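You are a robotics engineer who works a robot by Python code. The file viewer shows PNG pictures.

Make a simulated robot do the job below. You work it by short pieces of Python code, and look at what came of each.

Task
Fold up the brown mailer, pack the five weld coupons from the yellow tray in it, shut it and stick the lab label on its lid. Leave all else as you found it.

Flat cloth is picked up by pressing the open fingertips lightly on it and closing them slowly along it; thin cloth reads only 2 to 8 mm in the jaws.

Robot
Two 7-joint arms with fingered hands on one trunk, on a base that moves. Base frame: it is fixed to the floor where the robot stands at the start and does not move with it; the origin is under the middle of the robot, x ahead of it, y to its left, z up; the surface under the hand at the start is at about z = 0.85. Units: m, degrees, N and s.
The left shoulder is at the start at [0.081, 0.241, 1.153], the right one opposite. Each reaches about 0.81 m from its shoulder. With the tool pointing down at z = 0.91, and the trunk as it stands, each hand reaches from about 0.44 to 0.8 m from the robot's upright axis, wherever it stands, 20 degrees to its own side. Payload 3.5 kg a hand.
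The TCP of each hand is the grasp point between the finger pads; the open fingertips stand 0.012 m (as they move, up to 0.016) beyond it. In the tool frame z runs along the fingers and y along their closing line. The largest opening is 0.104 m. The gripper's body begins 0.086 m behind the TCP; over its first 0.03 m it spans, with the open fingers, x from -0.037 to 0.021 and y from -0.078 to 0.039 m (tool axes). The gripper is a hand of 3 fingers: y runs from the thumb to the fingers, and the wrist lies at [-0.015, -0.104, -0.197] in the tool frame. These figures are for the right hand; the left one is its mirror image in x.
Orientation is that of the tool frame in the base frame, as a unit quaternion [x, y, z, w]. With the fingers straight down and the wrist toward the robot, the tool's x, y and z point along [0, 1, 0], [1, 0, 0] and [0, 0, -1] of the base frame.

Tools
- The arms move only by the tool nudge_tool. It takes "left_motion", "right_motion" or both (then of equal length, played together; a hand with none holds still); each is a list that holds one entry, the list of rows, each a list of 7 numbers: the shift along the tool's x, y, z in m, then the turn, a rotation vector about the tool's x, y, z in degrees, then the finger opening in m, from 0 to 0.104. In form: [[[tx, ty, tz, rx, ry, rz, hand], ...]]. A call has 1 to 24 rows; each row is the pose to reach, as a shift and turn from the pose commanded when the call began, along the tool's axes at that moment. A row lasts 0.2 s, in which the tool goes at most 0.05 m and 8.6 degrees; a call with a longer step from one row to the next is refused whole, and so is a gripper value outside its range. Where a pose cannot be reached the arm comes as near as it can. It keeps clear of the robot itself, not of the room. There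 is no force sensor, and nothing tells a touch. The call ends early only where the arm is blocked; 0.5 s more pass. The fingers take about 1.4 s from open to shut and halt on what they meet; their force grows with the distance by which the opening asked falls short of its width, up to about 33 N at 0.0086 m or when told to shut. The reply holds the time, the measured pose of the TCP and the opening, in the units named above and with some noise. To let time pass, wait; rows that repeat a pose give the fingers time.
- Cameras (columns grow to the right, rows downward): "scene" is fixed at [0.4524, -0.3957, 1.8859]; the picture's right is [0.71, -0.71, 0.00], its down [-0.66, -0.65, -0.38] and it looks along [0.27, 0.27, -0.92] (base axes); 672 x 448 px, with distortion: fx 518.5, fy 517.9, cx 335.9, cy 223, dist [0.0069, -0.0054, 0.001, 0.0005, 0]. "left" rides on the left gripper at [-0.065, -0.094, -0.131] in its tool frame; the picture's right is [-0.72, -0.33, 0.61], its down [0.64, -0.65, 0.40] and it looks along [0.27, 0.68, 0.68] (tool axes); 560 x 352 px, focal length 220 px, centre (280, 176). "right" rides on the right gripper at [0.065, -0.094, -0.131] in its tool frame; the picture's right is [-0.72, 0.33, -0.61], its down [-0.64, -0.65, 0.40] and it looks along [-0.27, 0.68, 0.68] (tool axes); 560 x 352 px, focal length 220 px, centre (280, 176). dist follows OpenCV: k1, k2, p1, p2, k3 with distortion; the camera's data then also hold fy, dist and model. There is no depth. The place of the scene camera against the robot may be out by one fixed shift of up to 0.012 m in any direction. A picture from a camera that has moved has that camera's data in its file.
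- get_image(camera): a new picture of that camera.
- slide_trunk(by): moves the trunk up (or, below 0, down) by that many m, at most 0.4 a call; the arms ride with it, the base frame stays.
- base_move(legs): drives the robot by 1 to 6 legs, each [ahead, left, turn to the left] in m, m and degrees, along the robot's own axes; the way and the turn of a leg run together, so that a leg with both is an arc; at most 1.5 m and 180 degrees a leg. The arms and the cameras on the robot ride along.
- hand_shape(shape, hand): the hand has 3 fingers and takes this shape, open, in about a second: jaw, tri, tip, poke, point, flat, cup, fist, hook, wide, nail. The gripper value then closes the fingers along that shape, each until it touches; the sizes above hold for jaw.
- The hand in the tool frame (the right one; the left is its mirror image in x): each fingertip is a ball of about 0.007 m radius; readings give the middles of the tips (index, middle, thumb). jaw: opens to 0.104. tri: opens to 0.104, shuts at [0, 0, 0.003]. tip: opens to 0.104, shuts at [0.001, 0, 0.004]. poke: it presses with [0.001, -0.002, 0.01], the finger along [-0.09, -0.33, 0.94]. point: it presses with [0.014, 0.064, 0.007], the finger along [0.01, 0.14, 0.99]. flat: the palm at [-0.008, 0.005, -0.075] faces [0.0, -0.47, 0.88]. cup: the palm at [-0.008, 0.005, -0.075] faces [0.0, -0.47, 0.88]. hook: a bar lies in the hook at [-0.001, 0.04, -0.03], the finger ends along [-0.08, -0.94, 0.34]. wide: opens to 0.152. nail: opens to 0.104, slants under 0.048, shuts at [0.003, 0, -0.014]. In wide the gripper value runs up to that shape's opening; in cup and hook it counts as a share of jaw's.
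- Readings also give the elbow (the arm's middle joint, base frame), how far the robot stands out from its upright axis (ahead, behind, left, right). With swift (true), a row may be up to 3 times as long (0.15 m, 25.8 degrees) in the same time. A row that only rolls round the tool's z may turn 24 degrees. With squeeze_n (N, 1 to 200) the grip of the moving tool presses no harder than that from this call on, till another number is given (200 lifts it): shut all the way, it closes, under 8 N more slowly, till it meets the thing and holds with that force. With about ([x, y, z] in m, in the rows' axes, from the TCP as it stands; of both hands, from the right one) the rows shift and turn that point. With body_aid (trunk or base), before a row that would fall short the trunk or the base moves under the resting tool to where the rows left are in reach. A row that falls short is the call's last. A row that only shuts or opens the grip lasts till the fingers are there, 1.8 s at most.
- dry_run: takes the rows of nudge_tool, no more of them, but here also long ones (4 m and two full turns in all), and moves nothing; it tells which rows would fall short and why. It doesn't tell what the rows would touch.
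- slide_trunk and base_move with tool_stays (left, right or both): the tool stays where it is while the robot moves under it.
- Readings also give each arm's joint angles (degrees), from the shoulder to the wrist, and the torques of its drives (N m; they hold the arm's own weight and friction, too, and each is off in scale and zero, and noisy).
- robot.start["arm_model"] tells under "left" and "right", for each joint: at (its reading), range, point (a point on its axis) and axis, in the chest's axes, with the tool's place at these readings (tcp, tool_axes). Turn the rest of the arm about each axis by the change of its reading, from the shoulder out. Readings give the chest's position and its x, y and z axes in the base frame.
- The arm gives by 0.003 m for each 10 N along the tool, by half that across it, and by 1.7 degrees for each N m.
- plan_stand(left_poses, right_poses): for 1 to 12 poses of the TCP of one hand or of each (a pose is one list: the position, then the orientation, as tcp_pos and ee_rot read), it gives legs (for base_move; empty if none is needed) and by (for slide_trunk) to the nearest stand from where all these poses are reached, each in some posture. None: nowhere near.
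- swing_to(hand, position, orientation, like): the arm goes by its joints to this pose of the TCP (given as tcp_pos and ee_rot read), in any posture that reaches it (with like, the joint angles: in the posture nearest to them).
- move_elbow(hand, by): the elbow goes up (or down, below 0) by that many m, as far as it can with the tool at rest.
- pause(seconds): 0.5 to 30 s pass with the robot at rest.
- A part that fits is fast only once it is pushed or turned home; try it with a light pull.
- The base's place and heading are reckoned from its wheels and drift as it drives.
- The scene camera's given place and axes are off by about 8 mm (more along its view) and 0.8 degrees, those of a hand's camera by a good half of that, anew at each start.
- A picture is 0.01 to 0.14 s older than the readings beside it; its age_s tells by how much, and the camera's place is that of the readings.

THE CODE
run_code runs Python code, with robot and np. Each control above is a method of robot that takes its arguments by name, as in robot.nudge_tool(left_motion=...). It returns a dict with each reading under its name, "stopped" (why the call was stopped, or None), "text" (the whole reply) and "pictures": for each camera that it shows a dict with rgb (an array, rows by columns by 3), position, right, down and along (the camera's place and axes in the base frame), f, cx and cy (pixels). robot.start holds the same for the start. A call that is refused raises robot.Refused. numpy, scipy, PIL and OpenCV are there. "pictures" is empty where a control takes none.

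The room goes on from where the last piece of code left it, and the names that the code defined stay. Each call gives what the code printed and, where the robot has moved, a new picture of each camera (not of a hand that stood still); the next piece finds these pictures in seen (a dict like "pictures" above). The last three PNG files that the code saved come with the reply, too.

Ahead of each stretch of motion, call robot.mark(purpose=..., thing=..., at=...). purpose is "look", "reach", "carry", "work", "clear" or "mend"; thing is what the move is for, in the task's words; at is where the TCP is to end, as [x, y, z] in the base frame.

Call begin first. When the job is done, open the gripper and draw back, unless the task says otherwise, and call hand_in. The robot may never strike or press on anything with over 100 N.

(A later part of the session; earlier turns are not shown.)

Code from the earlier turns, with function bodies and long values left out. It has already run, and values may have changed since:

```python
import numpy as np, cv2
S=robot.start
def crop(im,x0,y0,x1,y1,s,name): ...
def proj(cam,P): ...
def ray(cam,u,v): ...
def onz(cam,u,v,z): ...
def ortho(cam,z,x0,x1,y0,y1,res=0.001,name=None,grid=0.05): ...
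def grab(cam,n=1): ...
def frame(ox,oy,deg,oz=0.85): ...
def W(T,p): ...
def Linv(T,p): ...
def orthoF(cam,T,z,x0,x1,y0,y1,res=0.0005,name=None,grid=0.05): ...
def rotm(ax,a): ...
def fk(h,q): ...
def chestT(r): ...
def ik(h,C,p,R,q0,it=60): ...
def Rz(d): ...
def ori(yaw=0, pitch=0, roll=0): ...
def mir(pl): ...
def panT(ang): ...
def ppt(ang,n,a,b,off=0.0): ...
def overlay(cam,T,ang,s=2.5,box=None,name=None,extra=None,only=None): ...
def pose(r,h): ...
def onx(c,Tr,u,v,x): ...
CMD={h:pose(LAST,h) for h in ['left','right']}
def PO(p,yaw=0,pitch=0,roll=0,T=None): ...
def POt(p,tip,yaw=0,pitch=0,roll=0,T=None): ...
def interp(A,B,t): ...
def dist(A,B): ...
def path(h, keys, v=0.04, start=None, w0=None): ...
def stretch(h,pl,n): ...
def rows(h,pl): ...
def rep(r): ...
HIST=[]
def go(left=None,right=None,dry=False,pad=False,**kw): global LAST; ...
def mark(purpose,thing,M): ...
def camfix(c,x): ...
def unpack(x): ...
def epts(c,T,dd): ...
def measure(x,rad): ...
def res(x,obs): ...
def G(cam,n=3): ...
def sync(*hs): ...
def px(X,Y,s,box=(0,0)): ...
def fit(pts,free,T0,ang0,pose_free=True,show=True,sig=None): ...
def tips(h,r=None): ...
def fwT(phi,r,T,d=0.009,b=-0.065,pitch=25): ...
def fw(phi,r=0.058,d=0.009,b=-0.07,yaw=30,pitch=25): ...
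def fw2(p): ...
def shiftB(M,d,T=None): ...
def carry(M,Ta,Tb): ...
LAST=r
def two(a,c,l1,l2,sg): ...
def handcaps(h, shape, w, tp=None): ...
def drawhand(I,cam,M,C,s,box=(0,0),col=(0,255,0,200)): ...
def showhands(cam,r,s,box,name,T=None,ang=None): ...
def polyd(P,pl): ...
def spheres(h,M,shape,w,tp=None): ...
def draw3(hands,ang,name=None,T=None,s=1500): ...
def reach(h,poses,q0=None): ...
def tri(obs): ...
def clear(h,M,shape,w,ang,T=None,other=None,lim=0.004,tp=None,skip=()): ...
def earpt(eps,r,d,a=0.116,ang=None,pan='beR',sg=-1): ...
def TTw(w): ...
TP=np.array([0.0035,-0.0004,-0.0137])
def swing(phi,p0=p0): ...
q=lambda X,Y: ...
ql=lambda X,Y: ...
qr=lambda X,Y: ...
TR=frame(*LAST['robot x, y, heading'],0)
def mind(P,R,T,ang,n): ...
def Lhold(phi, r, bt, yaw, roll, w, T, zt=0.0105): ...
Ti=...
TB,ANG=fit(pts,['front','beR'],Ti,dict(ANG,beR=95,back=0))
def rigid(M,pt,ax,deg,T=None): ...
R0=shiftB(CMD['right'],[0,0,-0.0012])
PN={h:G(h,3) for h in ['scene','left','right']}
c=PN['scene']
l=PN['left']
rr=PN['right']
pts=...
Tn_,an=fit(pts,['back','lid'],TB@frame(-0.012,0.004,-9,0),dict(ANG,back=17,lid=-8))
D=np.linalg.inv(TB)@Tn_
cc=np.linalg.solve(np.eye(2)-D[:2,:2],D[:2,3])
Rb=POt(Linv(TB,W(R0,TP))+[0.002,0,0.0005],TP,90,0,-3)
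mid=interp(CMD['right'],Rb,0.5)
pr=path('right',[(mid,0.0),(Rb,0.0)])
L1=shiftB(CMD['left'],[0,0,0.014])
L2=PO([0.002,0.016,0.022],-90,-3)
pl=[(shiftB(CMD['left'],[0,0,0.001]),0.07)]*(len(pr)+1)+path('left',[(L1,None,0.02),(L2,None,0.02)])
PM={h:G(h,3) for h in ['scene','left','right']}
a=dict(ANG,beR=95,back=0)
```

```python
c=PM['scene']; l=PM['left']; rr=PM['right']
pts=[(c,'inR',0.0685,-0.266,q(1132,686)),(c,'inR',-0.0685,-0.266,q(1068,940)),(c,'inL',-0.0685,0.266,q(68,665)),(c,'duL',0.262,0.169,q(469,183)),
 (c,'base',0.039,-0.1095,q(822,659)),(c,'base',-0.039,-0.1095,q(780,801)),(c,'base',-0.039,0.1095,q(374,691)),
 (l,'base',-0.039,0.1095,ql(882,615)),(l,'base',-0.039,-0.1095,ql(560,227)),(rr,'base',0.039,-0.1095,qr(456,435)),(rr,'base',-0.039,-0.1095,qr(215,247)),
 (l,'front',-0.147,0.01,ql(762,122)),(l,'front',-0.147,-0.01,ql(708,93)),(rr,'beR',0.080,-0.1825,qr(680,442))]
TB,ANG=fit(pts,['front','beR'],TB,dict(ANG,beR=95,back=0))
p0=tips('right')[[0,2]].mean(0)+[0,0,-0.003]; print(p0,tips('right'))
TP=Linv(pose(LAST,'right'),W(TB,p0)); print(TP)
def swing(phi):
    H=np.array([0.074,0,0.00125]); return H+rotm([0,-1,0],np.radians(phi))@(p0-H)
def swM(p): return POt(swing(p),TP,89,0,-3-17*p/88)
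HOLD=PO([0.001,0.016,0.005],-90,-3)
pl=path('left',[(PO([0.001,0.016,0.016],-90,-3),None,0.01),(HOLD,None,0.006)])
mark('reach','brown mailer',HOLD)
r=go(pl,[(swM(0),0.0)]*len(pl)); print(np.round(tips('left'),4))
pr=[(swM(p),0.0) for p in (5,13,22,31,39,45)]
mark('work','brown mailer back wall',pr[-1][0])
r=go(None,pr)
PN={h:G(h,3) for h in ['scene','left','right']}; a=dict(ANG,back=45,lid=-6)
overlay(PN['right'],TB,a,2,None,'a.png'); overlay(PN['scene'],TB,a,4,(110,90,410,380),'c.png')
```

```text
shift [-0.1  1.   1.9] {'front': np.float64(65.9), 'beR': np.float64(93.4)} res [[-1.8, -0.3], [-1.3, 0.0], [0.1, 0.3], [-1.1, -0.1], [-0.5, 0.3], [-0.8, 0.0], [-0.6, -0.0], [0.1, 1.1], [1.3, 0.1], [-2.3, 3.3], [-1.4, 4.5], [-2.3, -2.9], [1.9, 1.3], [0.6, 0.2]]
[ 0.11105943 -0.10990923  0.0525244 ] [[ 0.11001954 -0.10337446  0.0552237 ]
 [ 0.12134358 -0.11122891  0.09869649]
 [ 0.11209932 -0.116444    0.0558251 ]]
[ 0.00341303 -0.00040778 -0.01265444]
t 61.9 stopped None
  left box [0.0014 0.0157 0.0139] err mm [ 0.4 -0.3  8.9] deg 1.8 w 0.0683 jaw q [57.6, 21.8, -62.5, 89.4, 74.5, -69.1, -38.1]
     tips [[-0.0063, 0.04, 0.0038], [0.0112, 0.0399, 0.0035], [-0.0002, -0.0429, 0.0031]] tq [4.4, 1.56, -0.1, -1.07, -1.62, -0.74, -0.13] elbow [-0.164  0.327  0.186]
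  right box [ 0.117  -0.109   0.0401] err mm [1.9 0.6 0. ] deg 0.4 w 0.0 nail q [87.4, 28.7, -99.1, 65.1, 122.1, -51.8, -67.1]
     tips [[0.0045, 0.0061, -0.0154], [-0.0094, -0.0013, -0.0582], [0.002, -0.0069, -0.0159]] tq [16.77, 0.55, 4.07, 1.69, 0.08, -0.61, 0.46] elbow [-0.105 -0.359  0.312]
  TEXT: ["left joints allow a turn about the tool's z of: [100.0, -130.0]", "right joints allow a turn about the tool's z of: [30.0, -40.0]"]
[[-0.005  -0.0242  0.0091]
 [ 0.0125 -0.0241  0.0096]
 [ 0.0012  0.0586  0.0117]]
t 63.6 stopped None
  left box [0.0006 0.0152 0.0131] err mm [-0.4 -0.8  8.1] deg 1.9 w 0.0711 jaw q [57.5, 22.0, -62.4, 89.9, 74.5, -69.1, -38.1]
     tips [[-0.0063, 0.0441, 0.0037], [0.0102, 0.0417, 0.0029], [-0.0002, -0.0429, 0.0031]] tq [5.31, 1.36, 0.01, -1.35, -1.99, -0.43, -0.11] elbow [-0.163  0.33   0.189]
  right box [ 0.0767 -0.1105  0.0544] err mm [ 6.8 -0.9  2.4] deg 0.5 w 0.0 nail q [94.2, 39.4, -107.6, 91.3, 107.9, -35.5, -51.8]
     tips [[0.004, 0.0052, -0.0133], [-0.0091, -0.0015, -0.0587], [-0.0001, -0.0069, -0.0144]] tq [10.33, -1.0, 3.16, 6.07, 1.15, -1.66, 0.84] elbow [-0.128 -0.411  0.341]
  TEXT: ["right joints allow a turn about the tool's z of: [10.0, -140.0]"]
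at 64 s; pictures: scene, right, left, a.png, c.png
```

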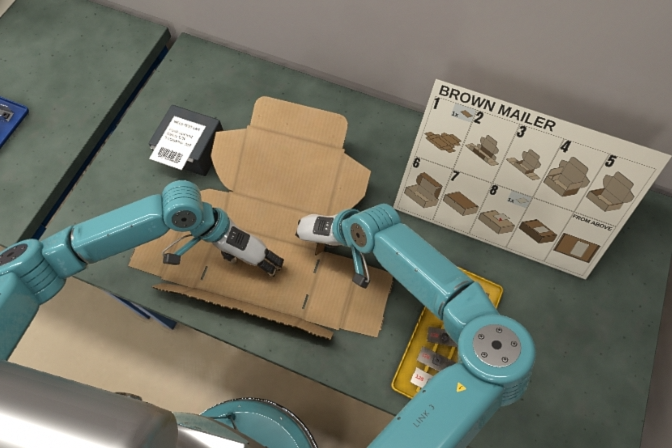

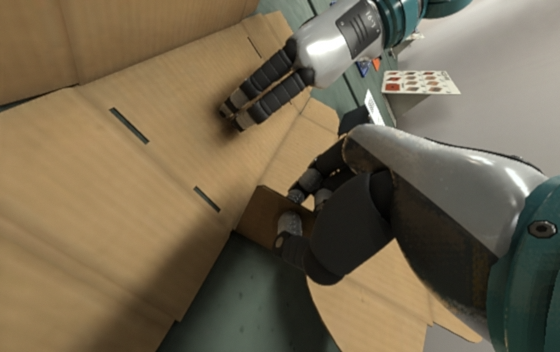

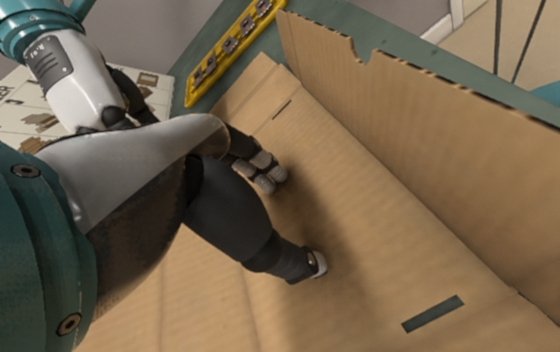

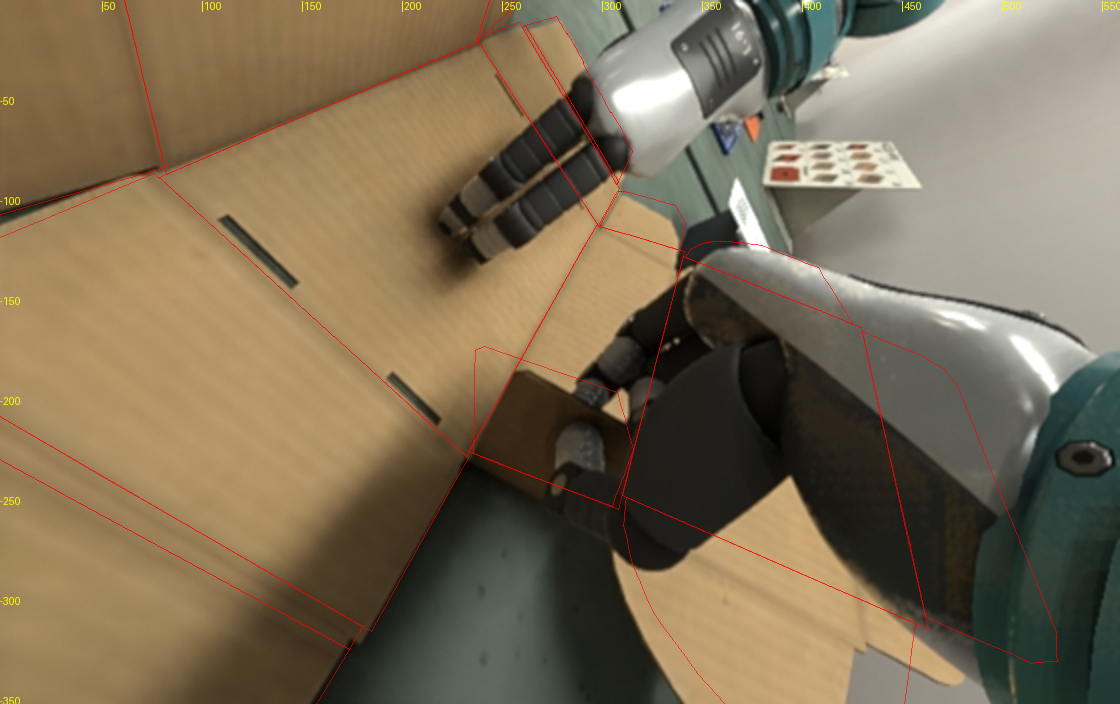

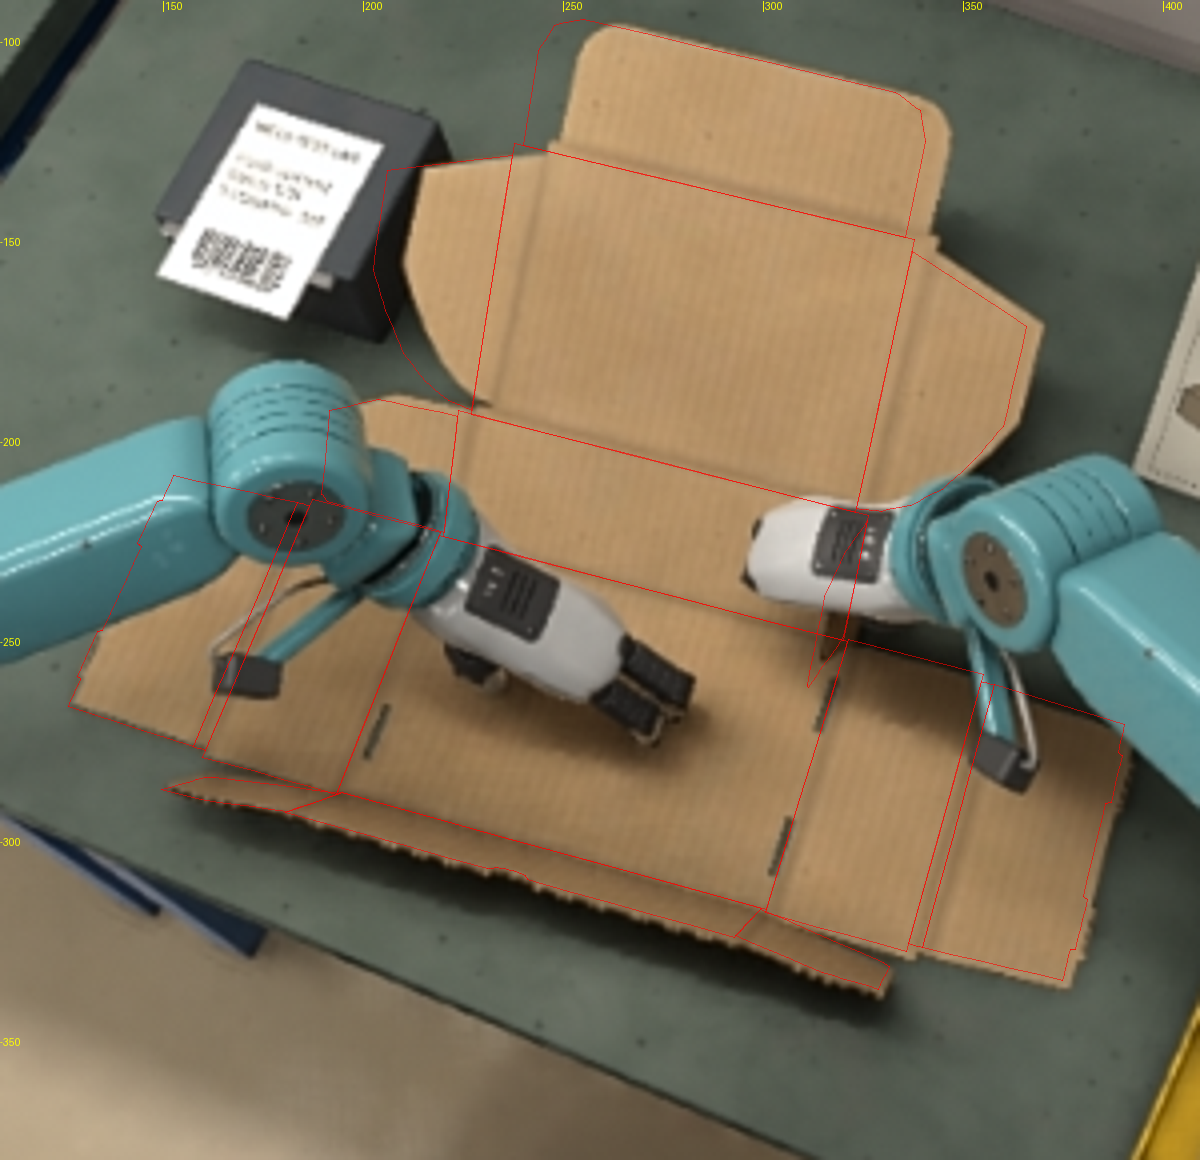

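```python
def gbasis(h,r):
    q_=r[h+'_joint angles']; p,R,pts,axs=fk(h,q_); g=np.array(r['chest axes'])@np.array([0,0,-9.81])
    sx=1 if h=='right' else -1
    ms=[((pts[1]+pts[3])/2,3),(pts[3],3),((pts[3]+pts[5])/2,5),(pts[5],5),(p+R@[-0.008*sx,-0.04,-0.12],7)]
    return np.array([[-(np.cross(axs[j],m-pts[j])@g) if j<k else 0 for m,k in ms] for j in range(7)])
byt={x['clock']:x for x in HIST}
free={'left':[S,byt[7.1],byt[15.0],byt[18.6],byt[27.1],byt[30.3],byt[60.8]],'right':[S,byt[7.1],byt[8.6],byt[17.2],byt[18.6],byt[21.5],byt[30.3],byt[40.0],byt[43.4],byt[48.5],byt[51.6]]}
A_=[];b_=[]
for hi,h in enumerate(['left','right']):
    for x_ in free[h]:
        B_=gbasis(h,x_); O=np.zeros((7,14)); O[:,hi*7:hi*7+7]=np.eye(7); A_.append(np.c_[B_,O]); b_.append(x_[h+'_joint torques'])
A_=np.concatenate(A_); b_=np.concatenate(b_)
GM=np.linalg.lstsq(np.r_[A_,0.3*np.eye(19)],np.r_[b_,np.zeros(19)],rcond=None)[0]; rs=(b_-A_@GM).reshape(-1,7); print(np.round(GM,2),np.round(rs.std(0),2))
SG=np.maximum(rs.std(0),0.06)
def force(h,r=None,pt=(0,0,0)):
    r=LAST if r is None else r; hi=h=='right'
    dt=np.array(r[h+'_joint torques'])-gbasis(h,r)@GM[:5]-GM[5+hi*7:12+hi*7]
    p,R,pts,axs=fk(h,r[h+'_joint angles']); J=np.cross(axs,p+R@np.array(pt)-pts)
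    F=np.linalg.lstsq(J/SG[:,None],dt/SG,rcond=None)[0]
    return np.round((np.array(r['chest axes']).T@F)@TB[:3,:3],1)   # force that the hand exerts, box axes
for x_ in HIST: print(x_['clock'],'L',force('left',x_),'R',force('right',x_,(0,-0.01,-0.014)))
```

```text
[ 0.8   1.59  0.73  0.99  0.96 -2.84 -0.02 -0.81 -0.58 -0.14  0.   -0.05  0.69  0.11 -0.68  0.75 -0.25  0.09  0.21] [0.59 0.5  0.33 0.41 0.17 0.07 0.04]
7.1 L [ 0.2 -0.3 -1.4] R [-0.3 -0.1  1. ]
8.6 L [-1.4  0.7 -4.8] R [-1.9 -0.7  1.5]
11.6 L [-1.7  1.  -3.7] R [ 5.8  1.1 -0.2]
13.1 L [-1.3  1.1 -3.1] R [ 0.5 -0.1 -0.1]
15.0 L [ 0.2 -0.  -0.1] R [-0.3 -0.   0.5]
17.2 L [-2.7  1.3 -5.3] R [-0.3 -0.3 -0.1]
18.6 L [-0.1  0.1 -0.3] R [ 1.5  0.5 -1. ]
21.5 L [ -0.8   0.4 -10.3] R [ 0.4 -0.   0.1]
23.5 L [ -2.6   1.  -11.2] R [ 6.3  2.4 -3.3]
25.0 L [ -2.5   1.5 -10.1] R [ 0.4  0.8 -0.3]
27.1 L [ 0.1 -0.  -0.3] R [-0.5  0.2  0.5]
30.3 L [ 0.1 -0.3 -0.4] R [-0.1  0.5 -0.3]
31.3 L [ 1.4 -0.4 -9.8] R [ 0.4  1.  -0.7]
34.2 L [-0.3  1.6 -2.3] R [ 3.5 -1.2 -6.8]
40.0 L [ 1.5  1.  -8.9] R [-0.9 -0.2 -0.3]
43.4 L [  2.1  -0.6 -13.4] R [ 0.2 -0.4  0. ]
44.9 L [  2.   -1.4 -13.9] R [-0.7  1.7  0.6]
45.8 L [  1.9  -1.8 -13.3] R [-2.2  3.5  1.4]
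48.5 L [  0.8  -0.4 -12.9] R [-0.5 -0.7  0.5]
51.6 L [ -0.2  -0.5 -12.7] R [ 0.9 -1.  -2. ]
53.9 L [  3.9  -2.5 -13.5] R [-12.2   1.4 -12.9]
55.6 L [-2.3  0.5 -8.4] R [ 5.4  1.8 -5.3]
57.8 L [  2.6  -1.  -10.3] R [-7.7  2.2  2.2]
60.8 L [ 0.2  0.  -0.3] R [ 2.5 -1.  -6.6]
61.9 L [  1.9  -0.4 -20.5] R [-4.  -1.5 -2.7]
63.6 L [  3.6  -1.2 -21. ] R [-13.4   0.4  -4. ]
at 64 s; pictures: none, as the robot has not moved
```

```python
_rep=rep
def rep(r):
    _rep(r); print('  force L',force('left',r),'R',force('right',r))
pr=[(swM(p),0.0) for p in (52,61,70,79,87,92)]
mark('work','brown mailer back wall',pr[-1][0])
r=go(None,pr); print(np.round(tips('right'),4))
PN={h:G(h,3) for h in ['scene','left','right']}; a=dict(ANG,back=86,lid=0)
overlay(PN['right'],TB,a,2.5,None,'a.png'); overlay(PN['scene'],TB,a,4,(110,90,410,380),'c.png')
```

```text
t 65.3 stopped None
  left box [-0.0009  0.0162  0.0133] err mm [-1.9  0.2  8.3] deg 1.9 w 0.0706 jaw q [57.6, 22.0, -62.5, 90.0, 74.1, -69.0, -37.8]
     tips [[-0.0067, 0.0418, 0.0039], [0.0122, 0.0419, 0.004], [-0.0002, -0.0429, 0.0031]] tq [5.44, 2.08, -0.26, -0.96, -1.59, -0.89, -0.04] elbow [-0.163  0.33   0.189]
  right box [ 0.0312 -0.1076  0.0404] err mm [ 2.1  2.1 14.5] deg 1.7 w 0.0 nail q [97.0, 44.6, -116.8, 110.0, 68.9, -23.1, -18.9]
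     tips [[0.0045, 0.0034, -0.0136], [-0.008, -0.0019, -0.0631], [-0.0015, -0.0097, -0.0143]] tq [0.29, -0.06, -2.49, -1.62, 0.29, -2.29, 0.9] elbow [-0.147 -0.434  0.347]
  TEXT: ["right joints allow a turn about the tool's z of: [160.0, 0.0]"]
  force L [  1.4   0.6 -19.4] R [  1.2   1.5 -28.6]
[[ 0.0219 -0.104   0.0512]
 [ 0.0144 -0.1091  0.1017]
 [ 0.0269 -0.1172  0.0542]]
at 65 s; pictures: scene, right, a.png, c.png
```

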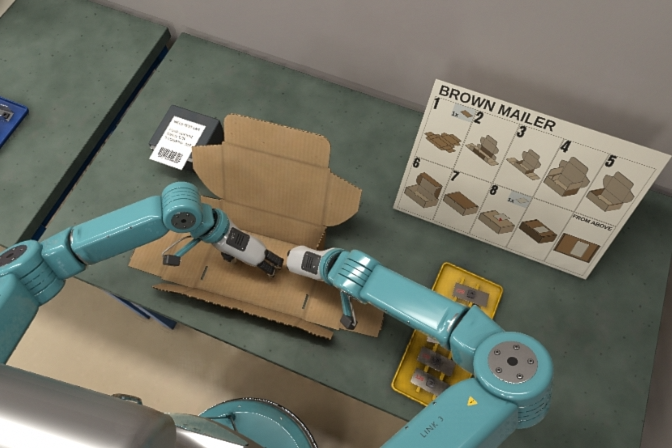

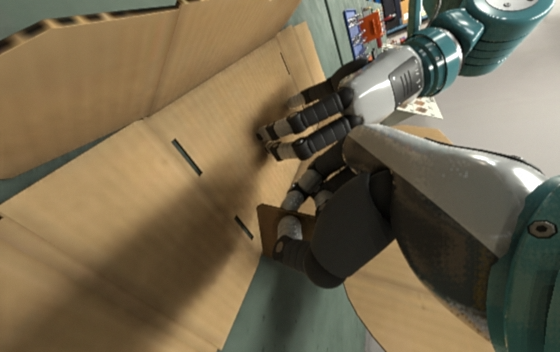

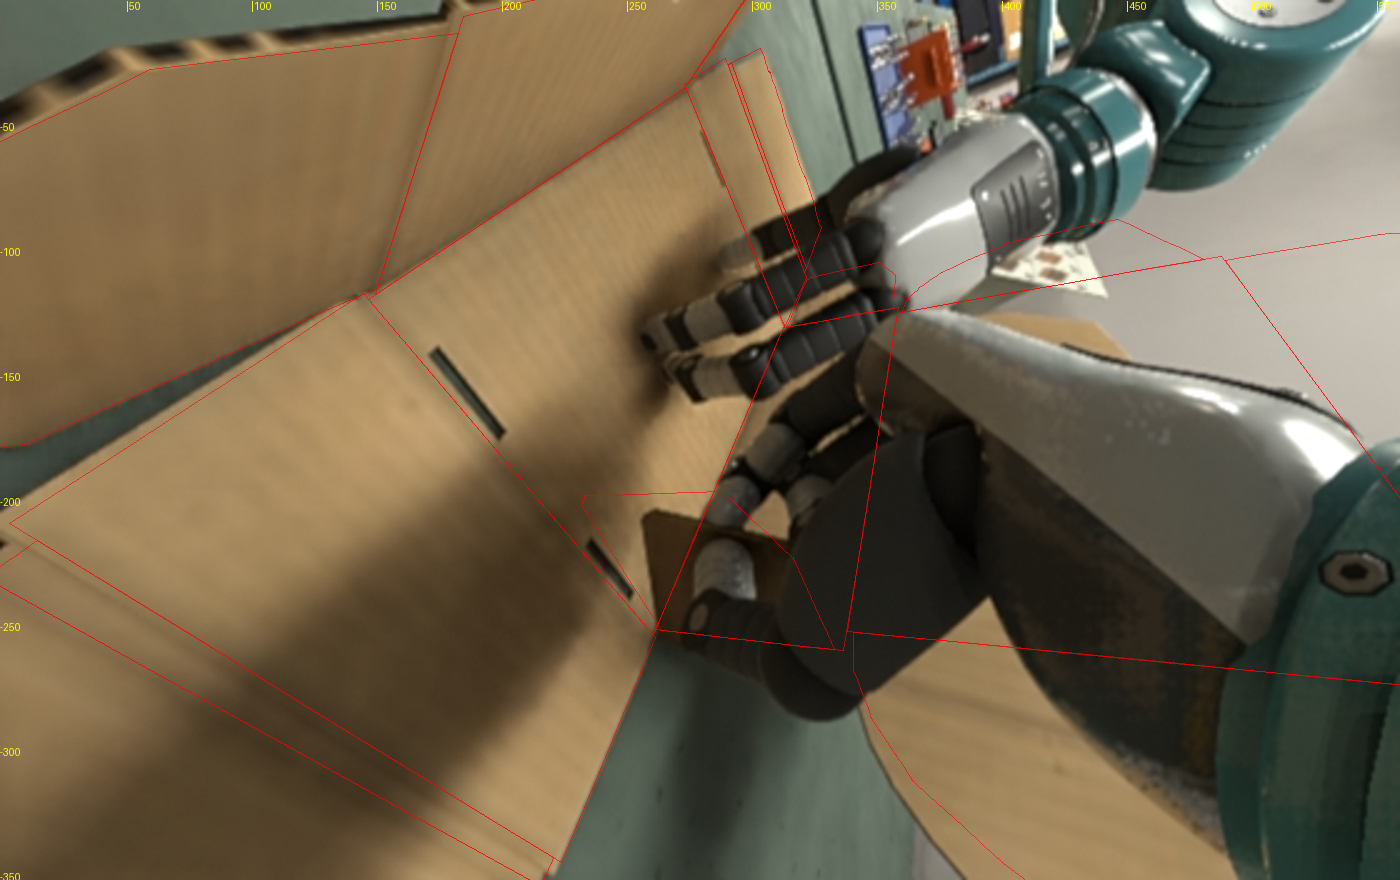

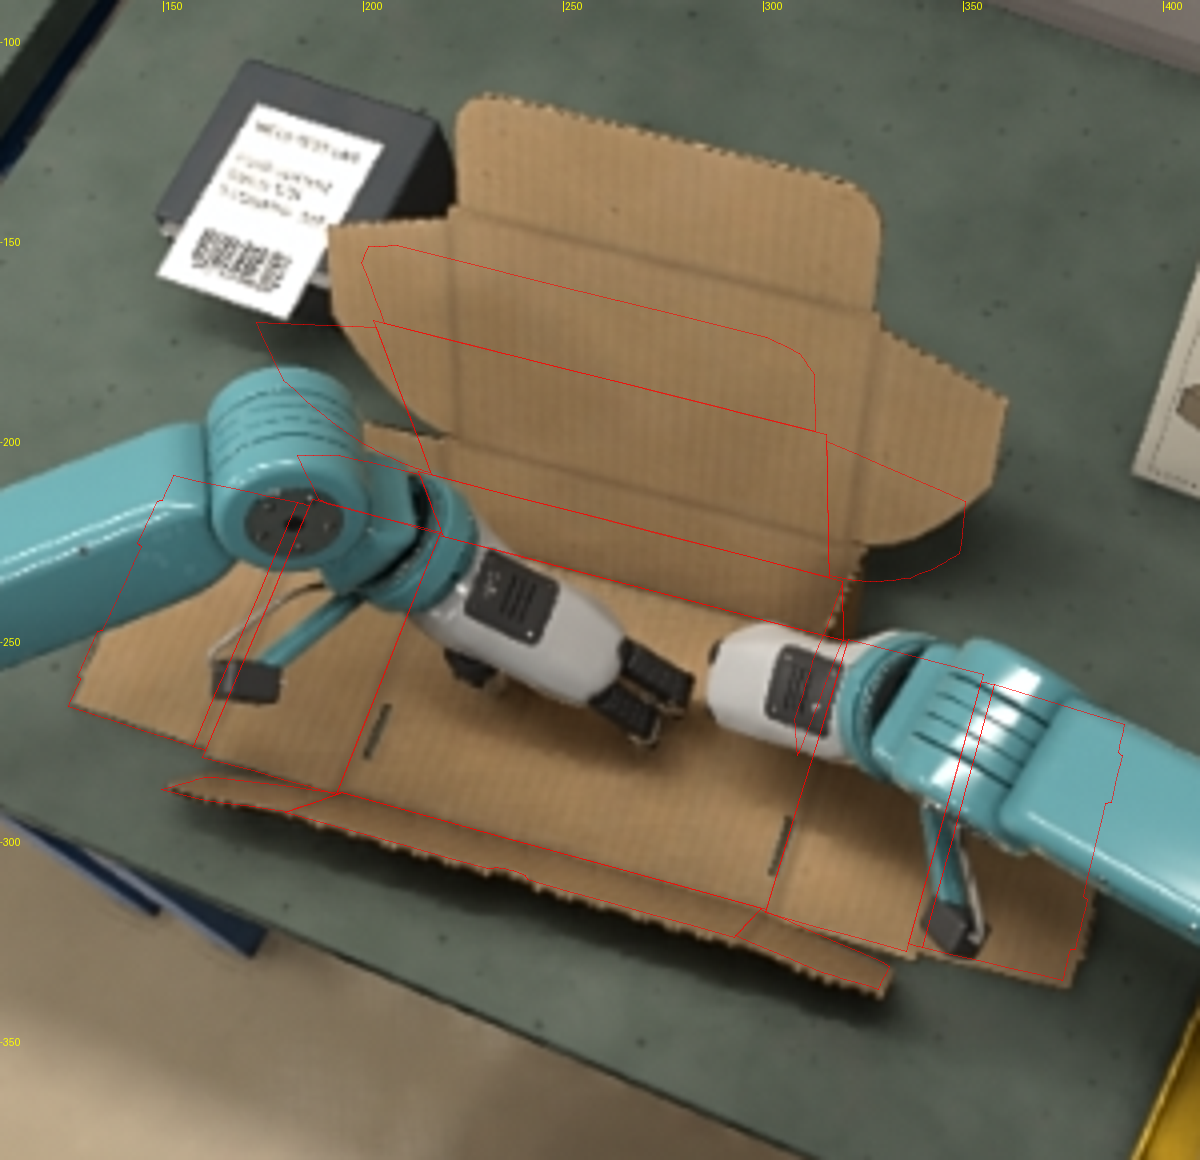

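```python
c=PN['scene']; rr=PN['right']; l=PN['left']; q=lambda X,Y:px(X,Y,4,(110,90))
pts=[(c,'duL',0.262,0.169,q(329,226)),(c,'duR',0.262,-0.169,q(1008,400)),(c,'lid',0.291,0.105,q(449,207)),(c,'lid',0.291,-0.105,q(880,314)),(c,'back',0.147,-0.112,q(866,545)),(c,'lid',0.147,0.105,q(455,437)),
 (rr,'beR',0.080,-0.1825,qr(652,511)),(rr,'beR',0.0765,-0.179,qr(641,520))]
_,a=fit(pts,['back','lid','beR'],TB,dict(ANG,back=60,lid=0),pose_free=False)
print('tips on ear',np.round(Linv(panT(a)['beR'],tips('right')),4))
print(clear('right',pose(LAST,'right'),'nail',0.002,a,tp=LAST['right_fingertips']))
showhands(rr,LAST,7,(230,150,390,300),'a.png',ang=a); overlay(rr,TB,None,7,(230,150,390,300),'b.png'); overlay(l,TB,a,2,None,'c.png')
```

```text
shift [0. 0. 0.] {'back': np.float64(66.3), 'lid': np.float64(-1.1), 'beR': np.float64(91.7)} res [[-2.9, -0.3], [-2.1, -1.6], [-2.0, -0.4], [-1.6, -0.7], [-2.4, -0.6], [-1.1, 0.4], [-0.2, 0.8], [0.4, -0.8]]
tips on ear [[ 0.0989 -0.18    0.0073]
 [ 0.1421 -0.2069  0.0014]
 [ 0.1036 -0.1762 -0.0058]]
index1|beR:-2 thumb1|beR:-2
at 65 s; pictures: a.png, b.png, c.png
```

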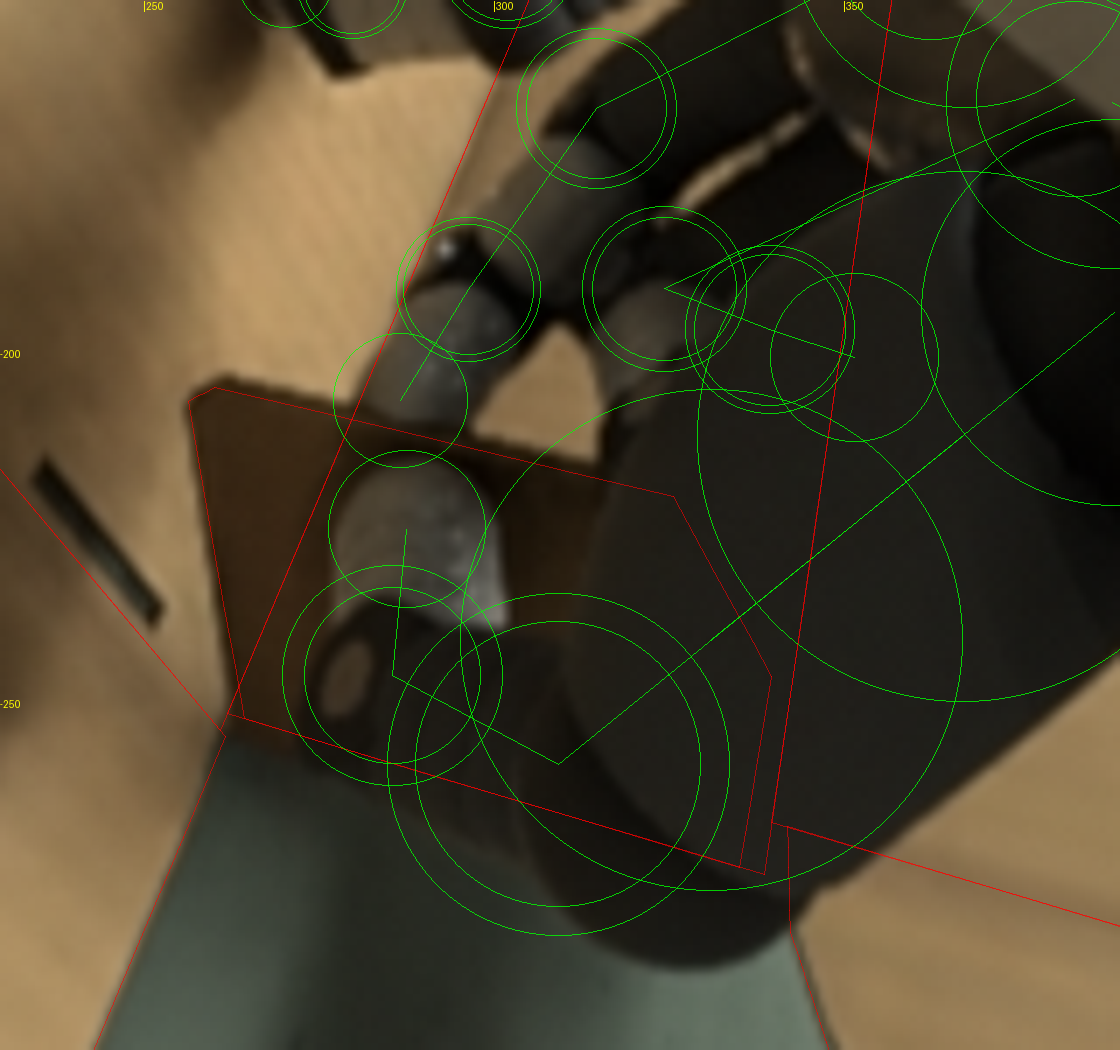

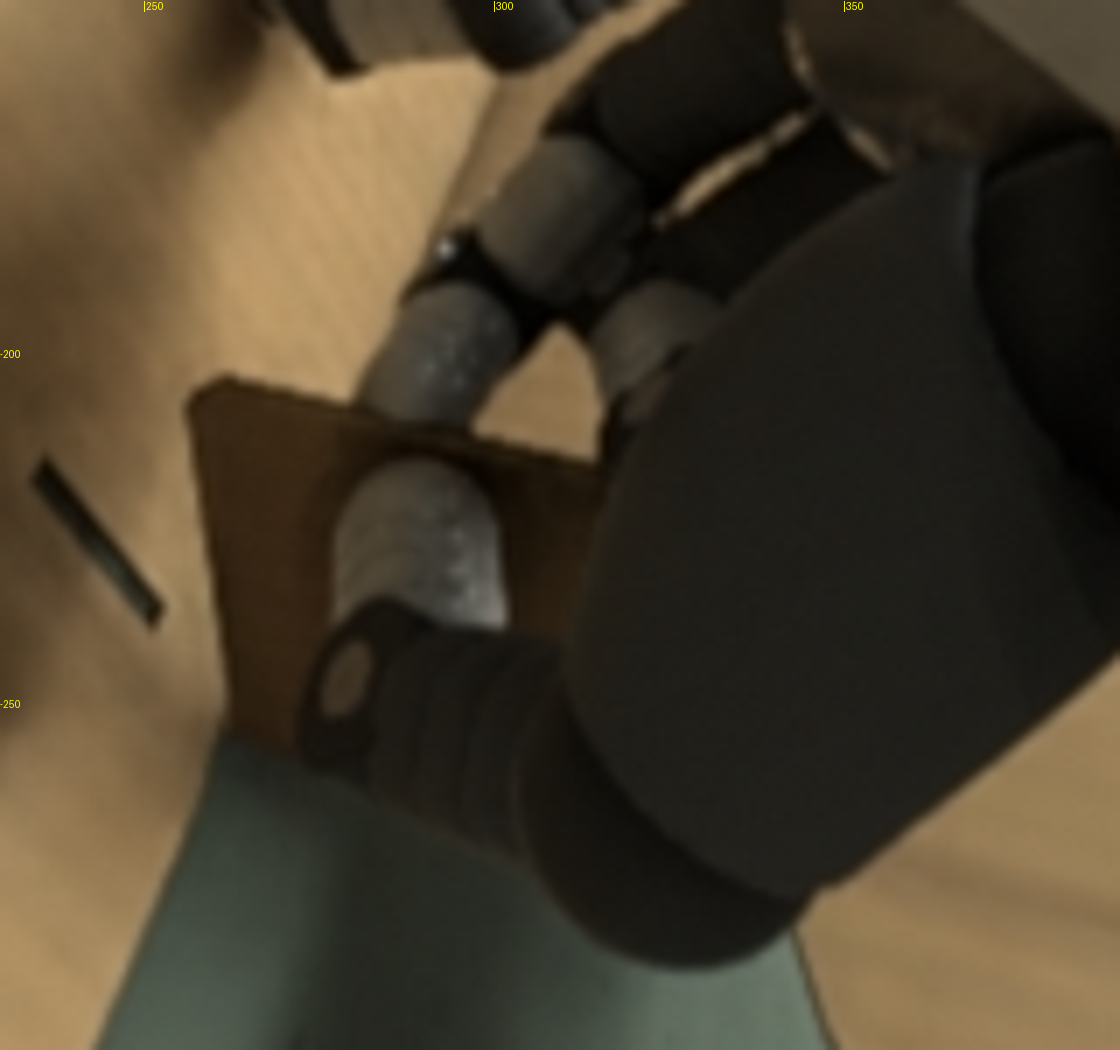

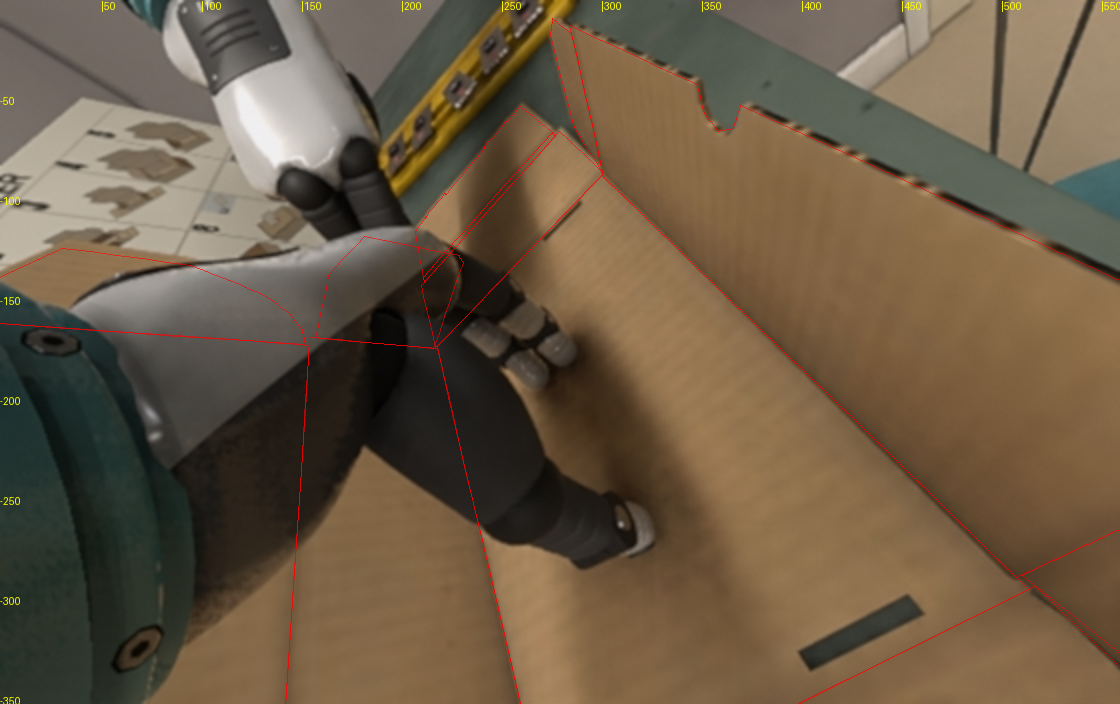

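```python
ANG.update(back=66.3,lid=-1,beR=92)
Mr=pose(LAST,'right'); pe=tips('right')[[0,2]].mean(0); pe=pe+np.array([0.001,0,-0.002]); TPm=Linv(Mr,W(TB,pe)); print(pe,TPm,'cmd',Linv(TB,W(CMD['right'],TPm)))
H=np.array([0.074,0,0.00125])
def sw2(dphi,roll,dz=0): return POt(H+rotm([0,-1,0],np.radians(dphi))@(pe-H)+[0,0,dz],TPm,89,0,roll)
pr=[(sw2(0,-27,-0.009),0.0),(sw2(1,-35,-0.005),0.0),(sw2(6,-43,-0.004),0.0),(sw2(13,-50,-0.004),0.0),(sw2(19,-55,-0.004),0.0),(sw2(22,-57,-0.004),0.0)]
for (M,w),p in zip(pr,(66,67,72,79,85,88)): print(reach('right',[M]),clear('right',M,'nail',0.002,dict(ANG,back=p),other=('left',CMD['left'],'jaw',0.07),tp=LAST['right_fingertips'],lim=0.008))
print(clear('left',pose(LAST,'left'),'jaw',0.07,dict(ANG,back=88),skip=('base','table'),lim=0.01))
```

```text
[ 0.02543014 -0.11056911  0.05069166] [ 0.00134203 -0.00312919 -0.01171962] cmd [ 0.02368356 -0.1126698   0.03635785]
[32] index1|beR:-3 thumb1|beR:-2
[27] index1|beR:-3 thumb1|beR:-2
[24] index1|beR:-3 thumb1|beR:-2
[22] index1|beR:-3 thumb1|beR:-2
[22] index1|beR:-3 thumb1|beR:-2
[23] index1|beR:-3 thumb1|beR:-2
at 65 s; pictures: none, as the robot has not moved
```

```python
mark('work','brown mailer back wall',pr[-1][0])
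r=go(None,pr); print(np.round(tips('right'),4))
PN={h:G(h,3) for h in ['scene','left','right']}; a=dict(ANG,back=86,lid=0)
overlay(PN['right'],TB,a,2.5,None,'a.png'); overlay(PN['scene'],TB,a,4,(110,90,410,380),'c.png')
```

```text
t 66.9 stopped None
  left box [0.0002 0.0163 0.0145] err mm [-0.8  0.3  9.5] deg 1.7 w 0.0706 jaw q [57.6, 22.1, -62.4, 90.1, 74.3, -69.1, -37.8]
     tips [[-0.0067, 0.0418, 0.0039], [0.0113, 0.0414, 0.0046], [-0.0002, -0.0429, 0.0031]] tq [5.59, 1.61, 0.17, -1.47, -1.65, -0.65, -0.16] elbow [-0.162  0.33   0.187]
  right box [ 0.0224 -0.1076  0.0203] err mm [1.3 0.  0.6] deg 0.1 w 0.0 nail q [55.5, 52.1, -90.7, 121.8, -14.4, -35.1, 8.2]
     tips [[0.004, 0.0038, -0.0149], [-0.0089, -0.0017, -0.0592], [-0.0004, -0.0102, -0.0146]] tq [8.31, 1.87, 4.12, 3.33, -0.29, 0.48, 0.3] elbow [-0.22  -0.463  0.223]
  TEXT: ["right joints allow a turn about the tool's z of: [150.0, -210.0]"]
  force L [  2.7  -0.1 -19.7] R [ 4.1  3.9 -6.6]
[[ 0.0078 -0.1035  0.025 ]
 [-0.0224 -0.1085  0.06  ]
 [ 0.0102 -0.1176  0.0286]]
at 67 s; pictures: scene, right, a.png, c.png
```

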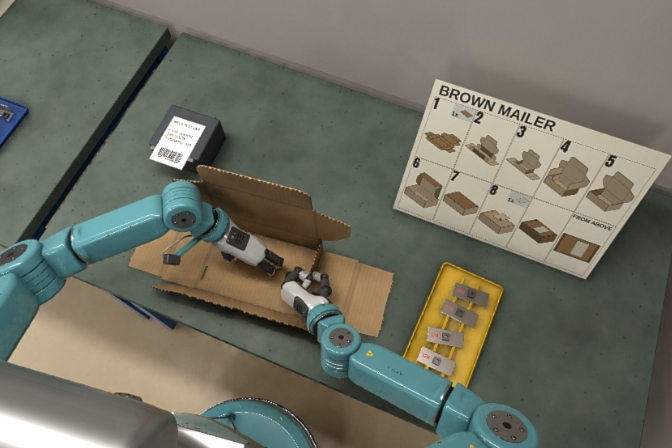

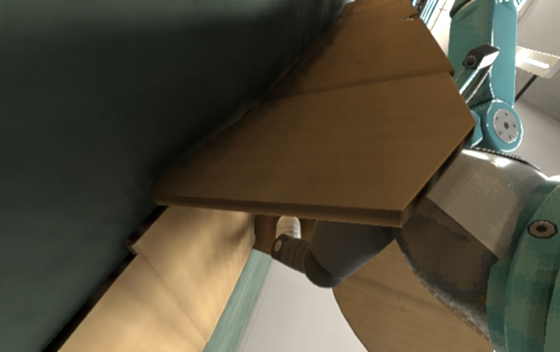

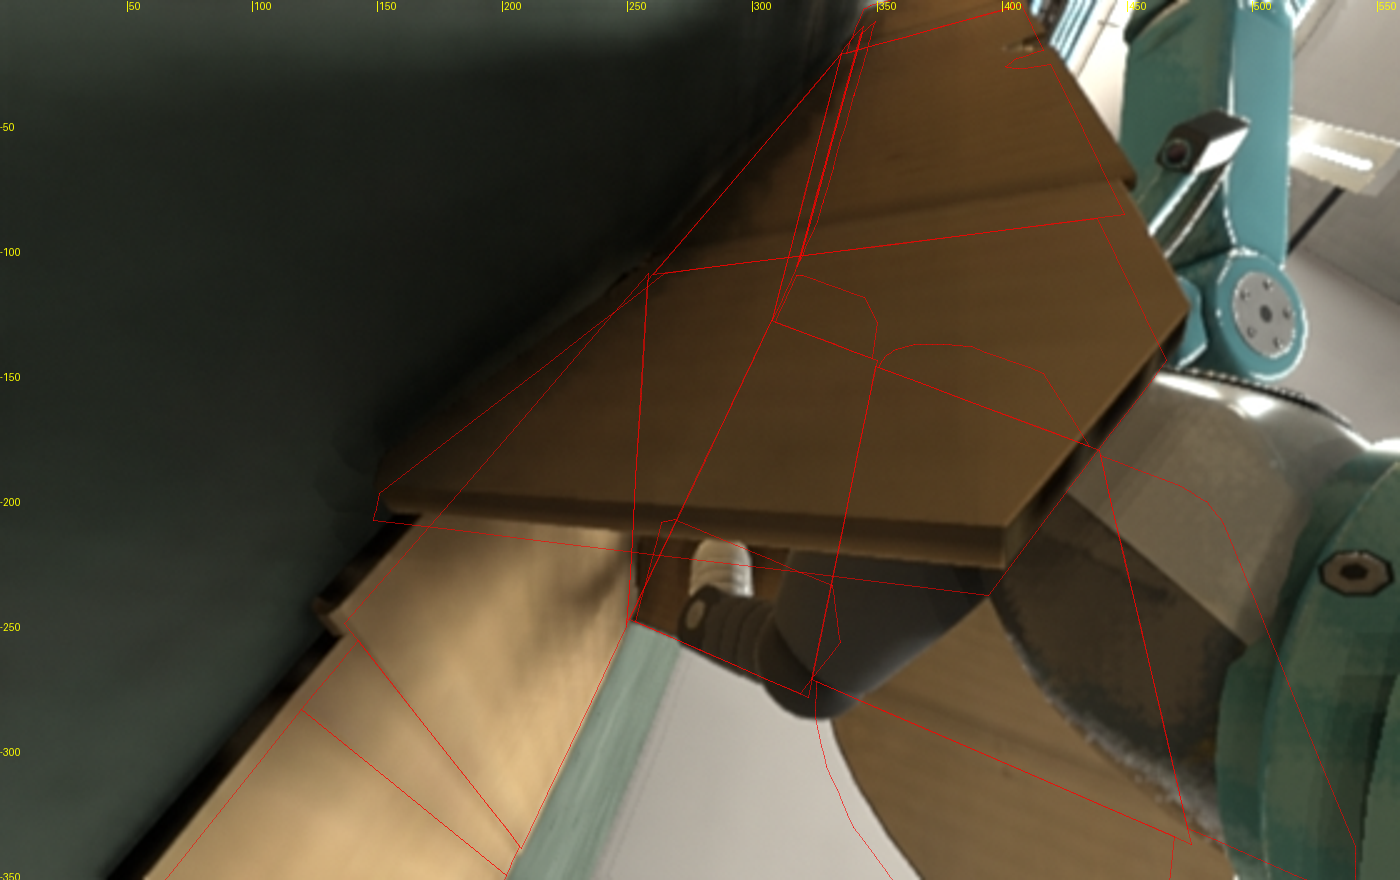

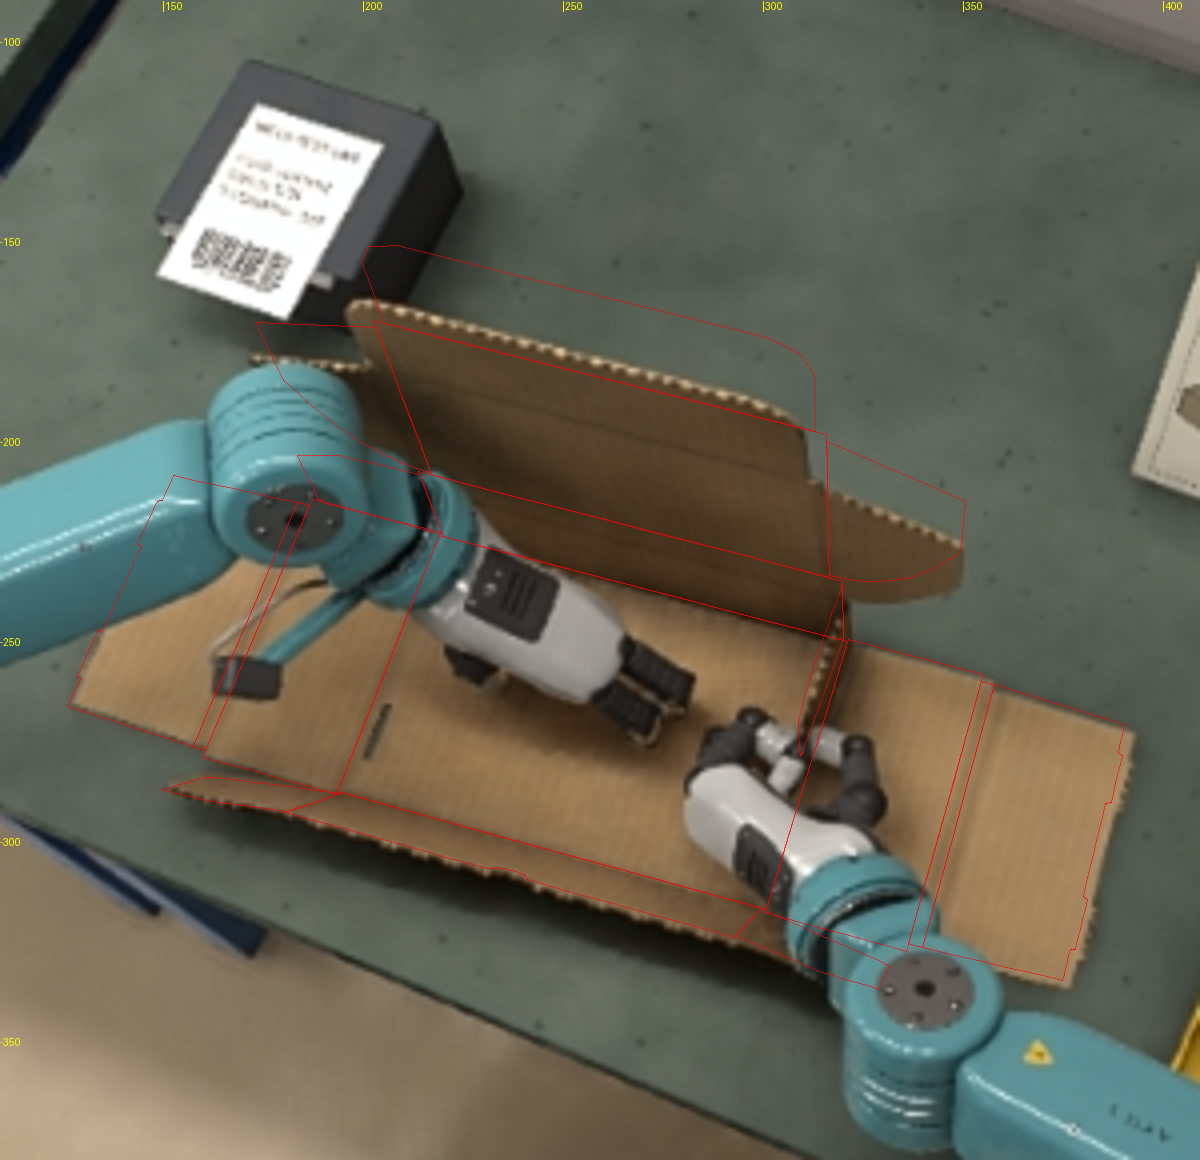

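```python
ANG['back']=90
cs=G('scene'); cl=G('left'); cr=G('right')
overlay(cs,TB,ANG,3,(230,90,560,420),'s.png'); overlay(cl,TB,ANG,2,None,'l.png'); overlay(cr,TB,ANG,2,None,'r.png')
```

```text
at 67 s; pictures: s.png, l.png, r.png
```

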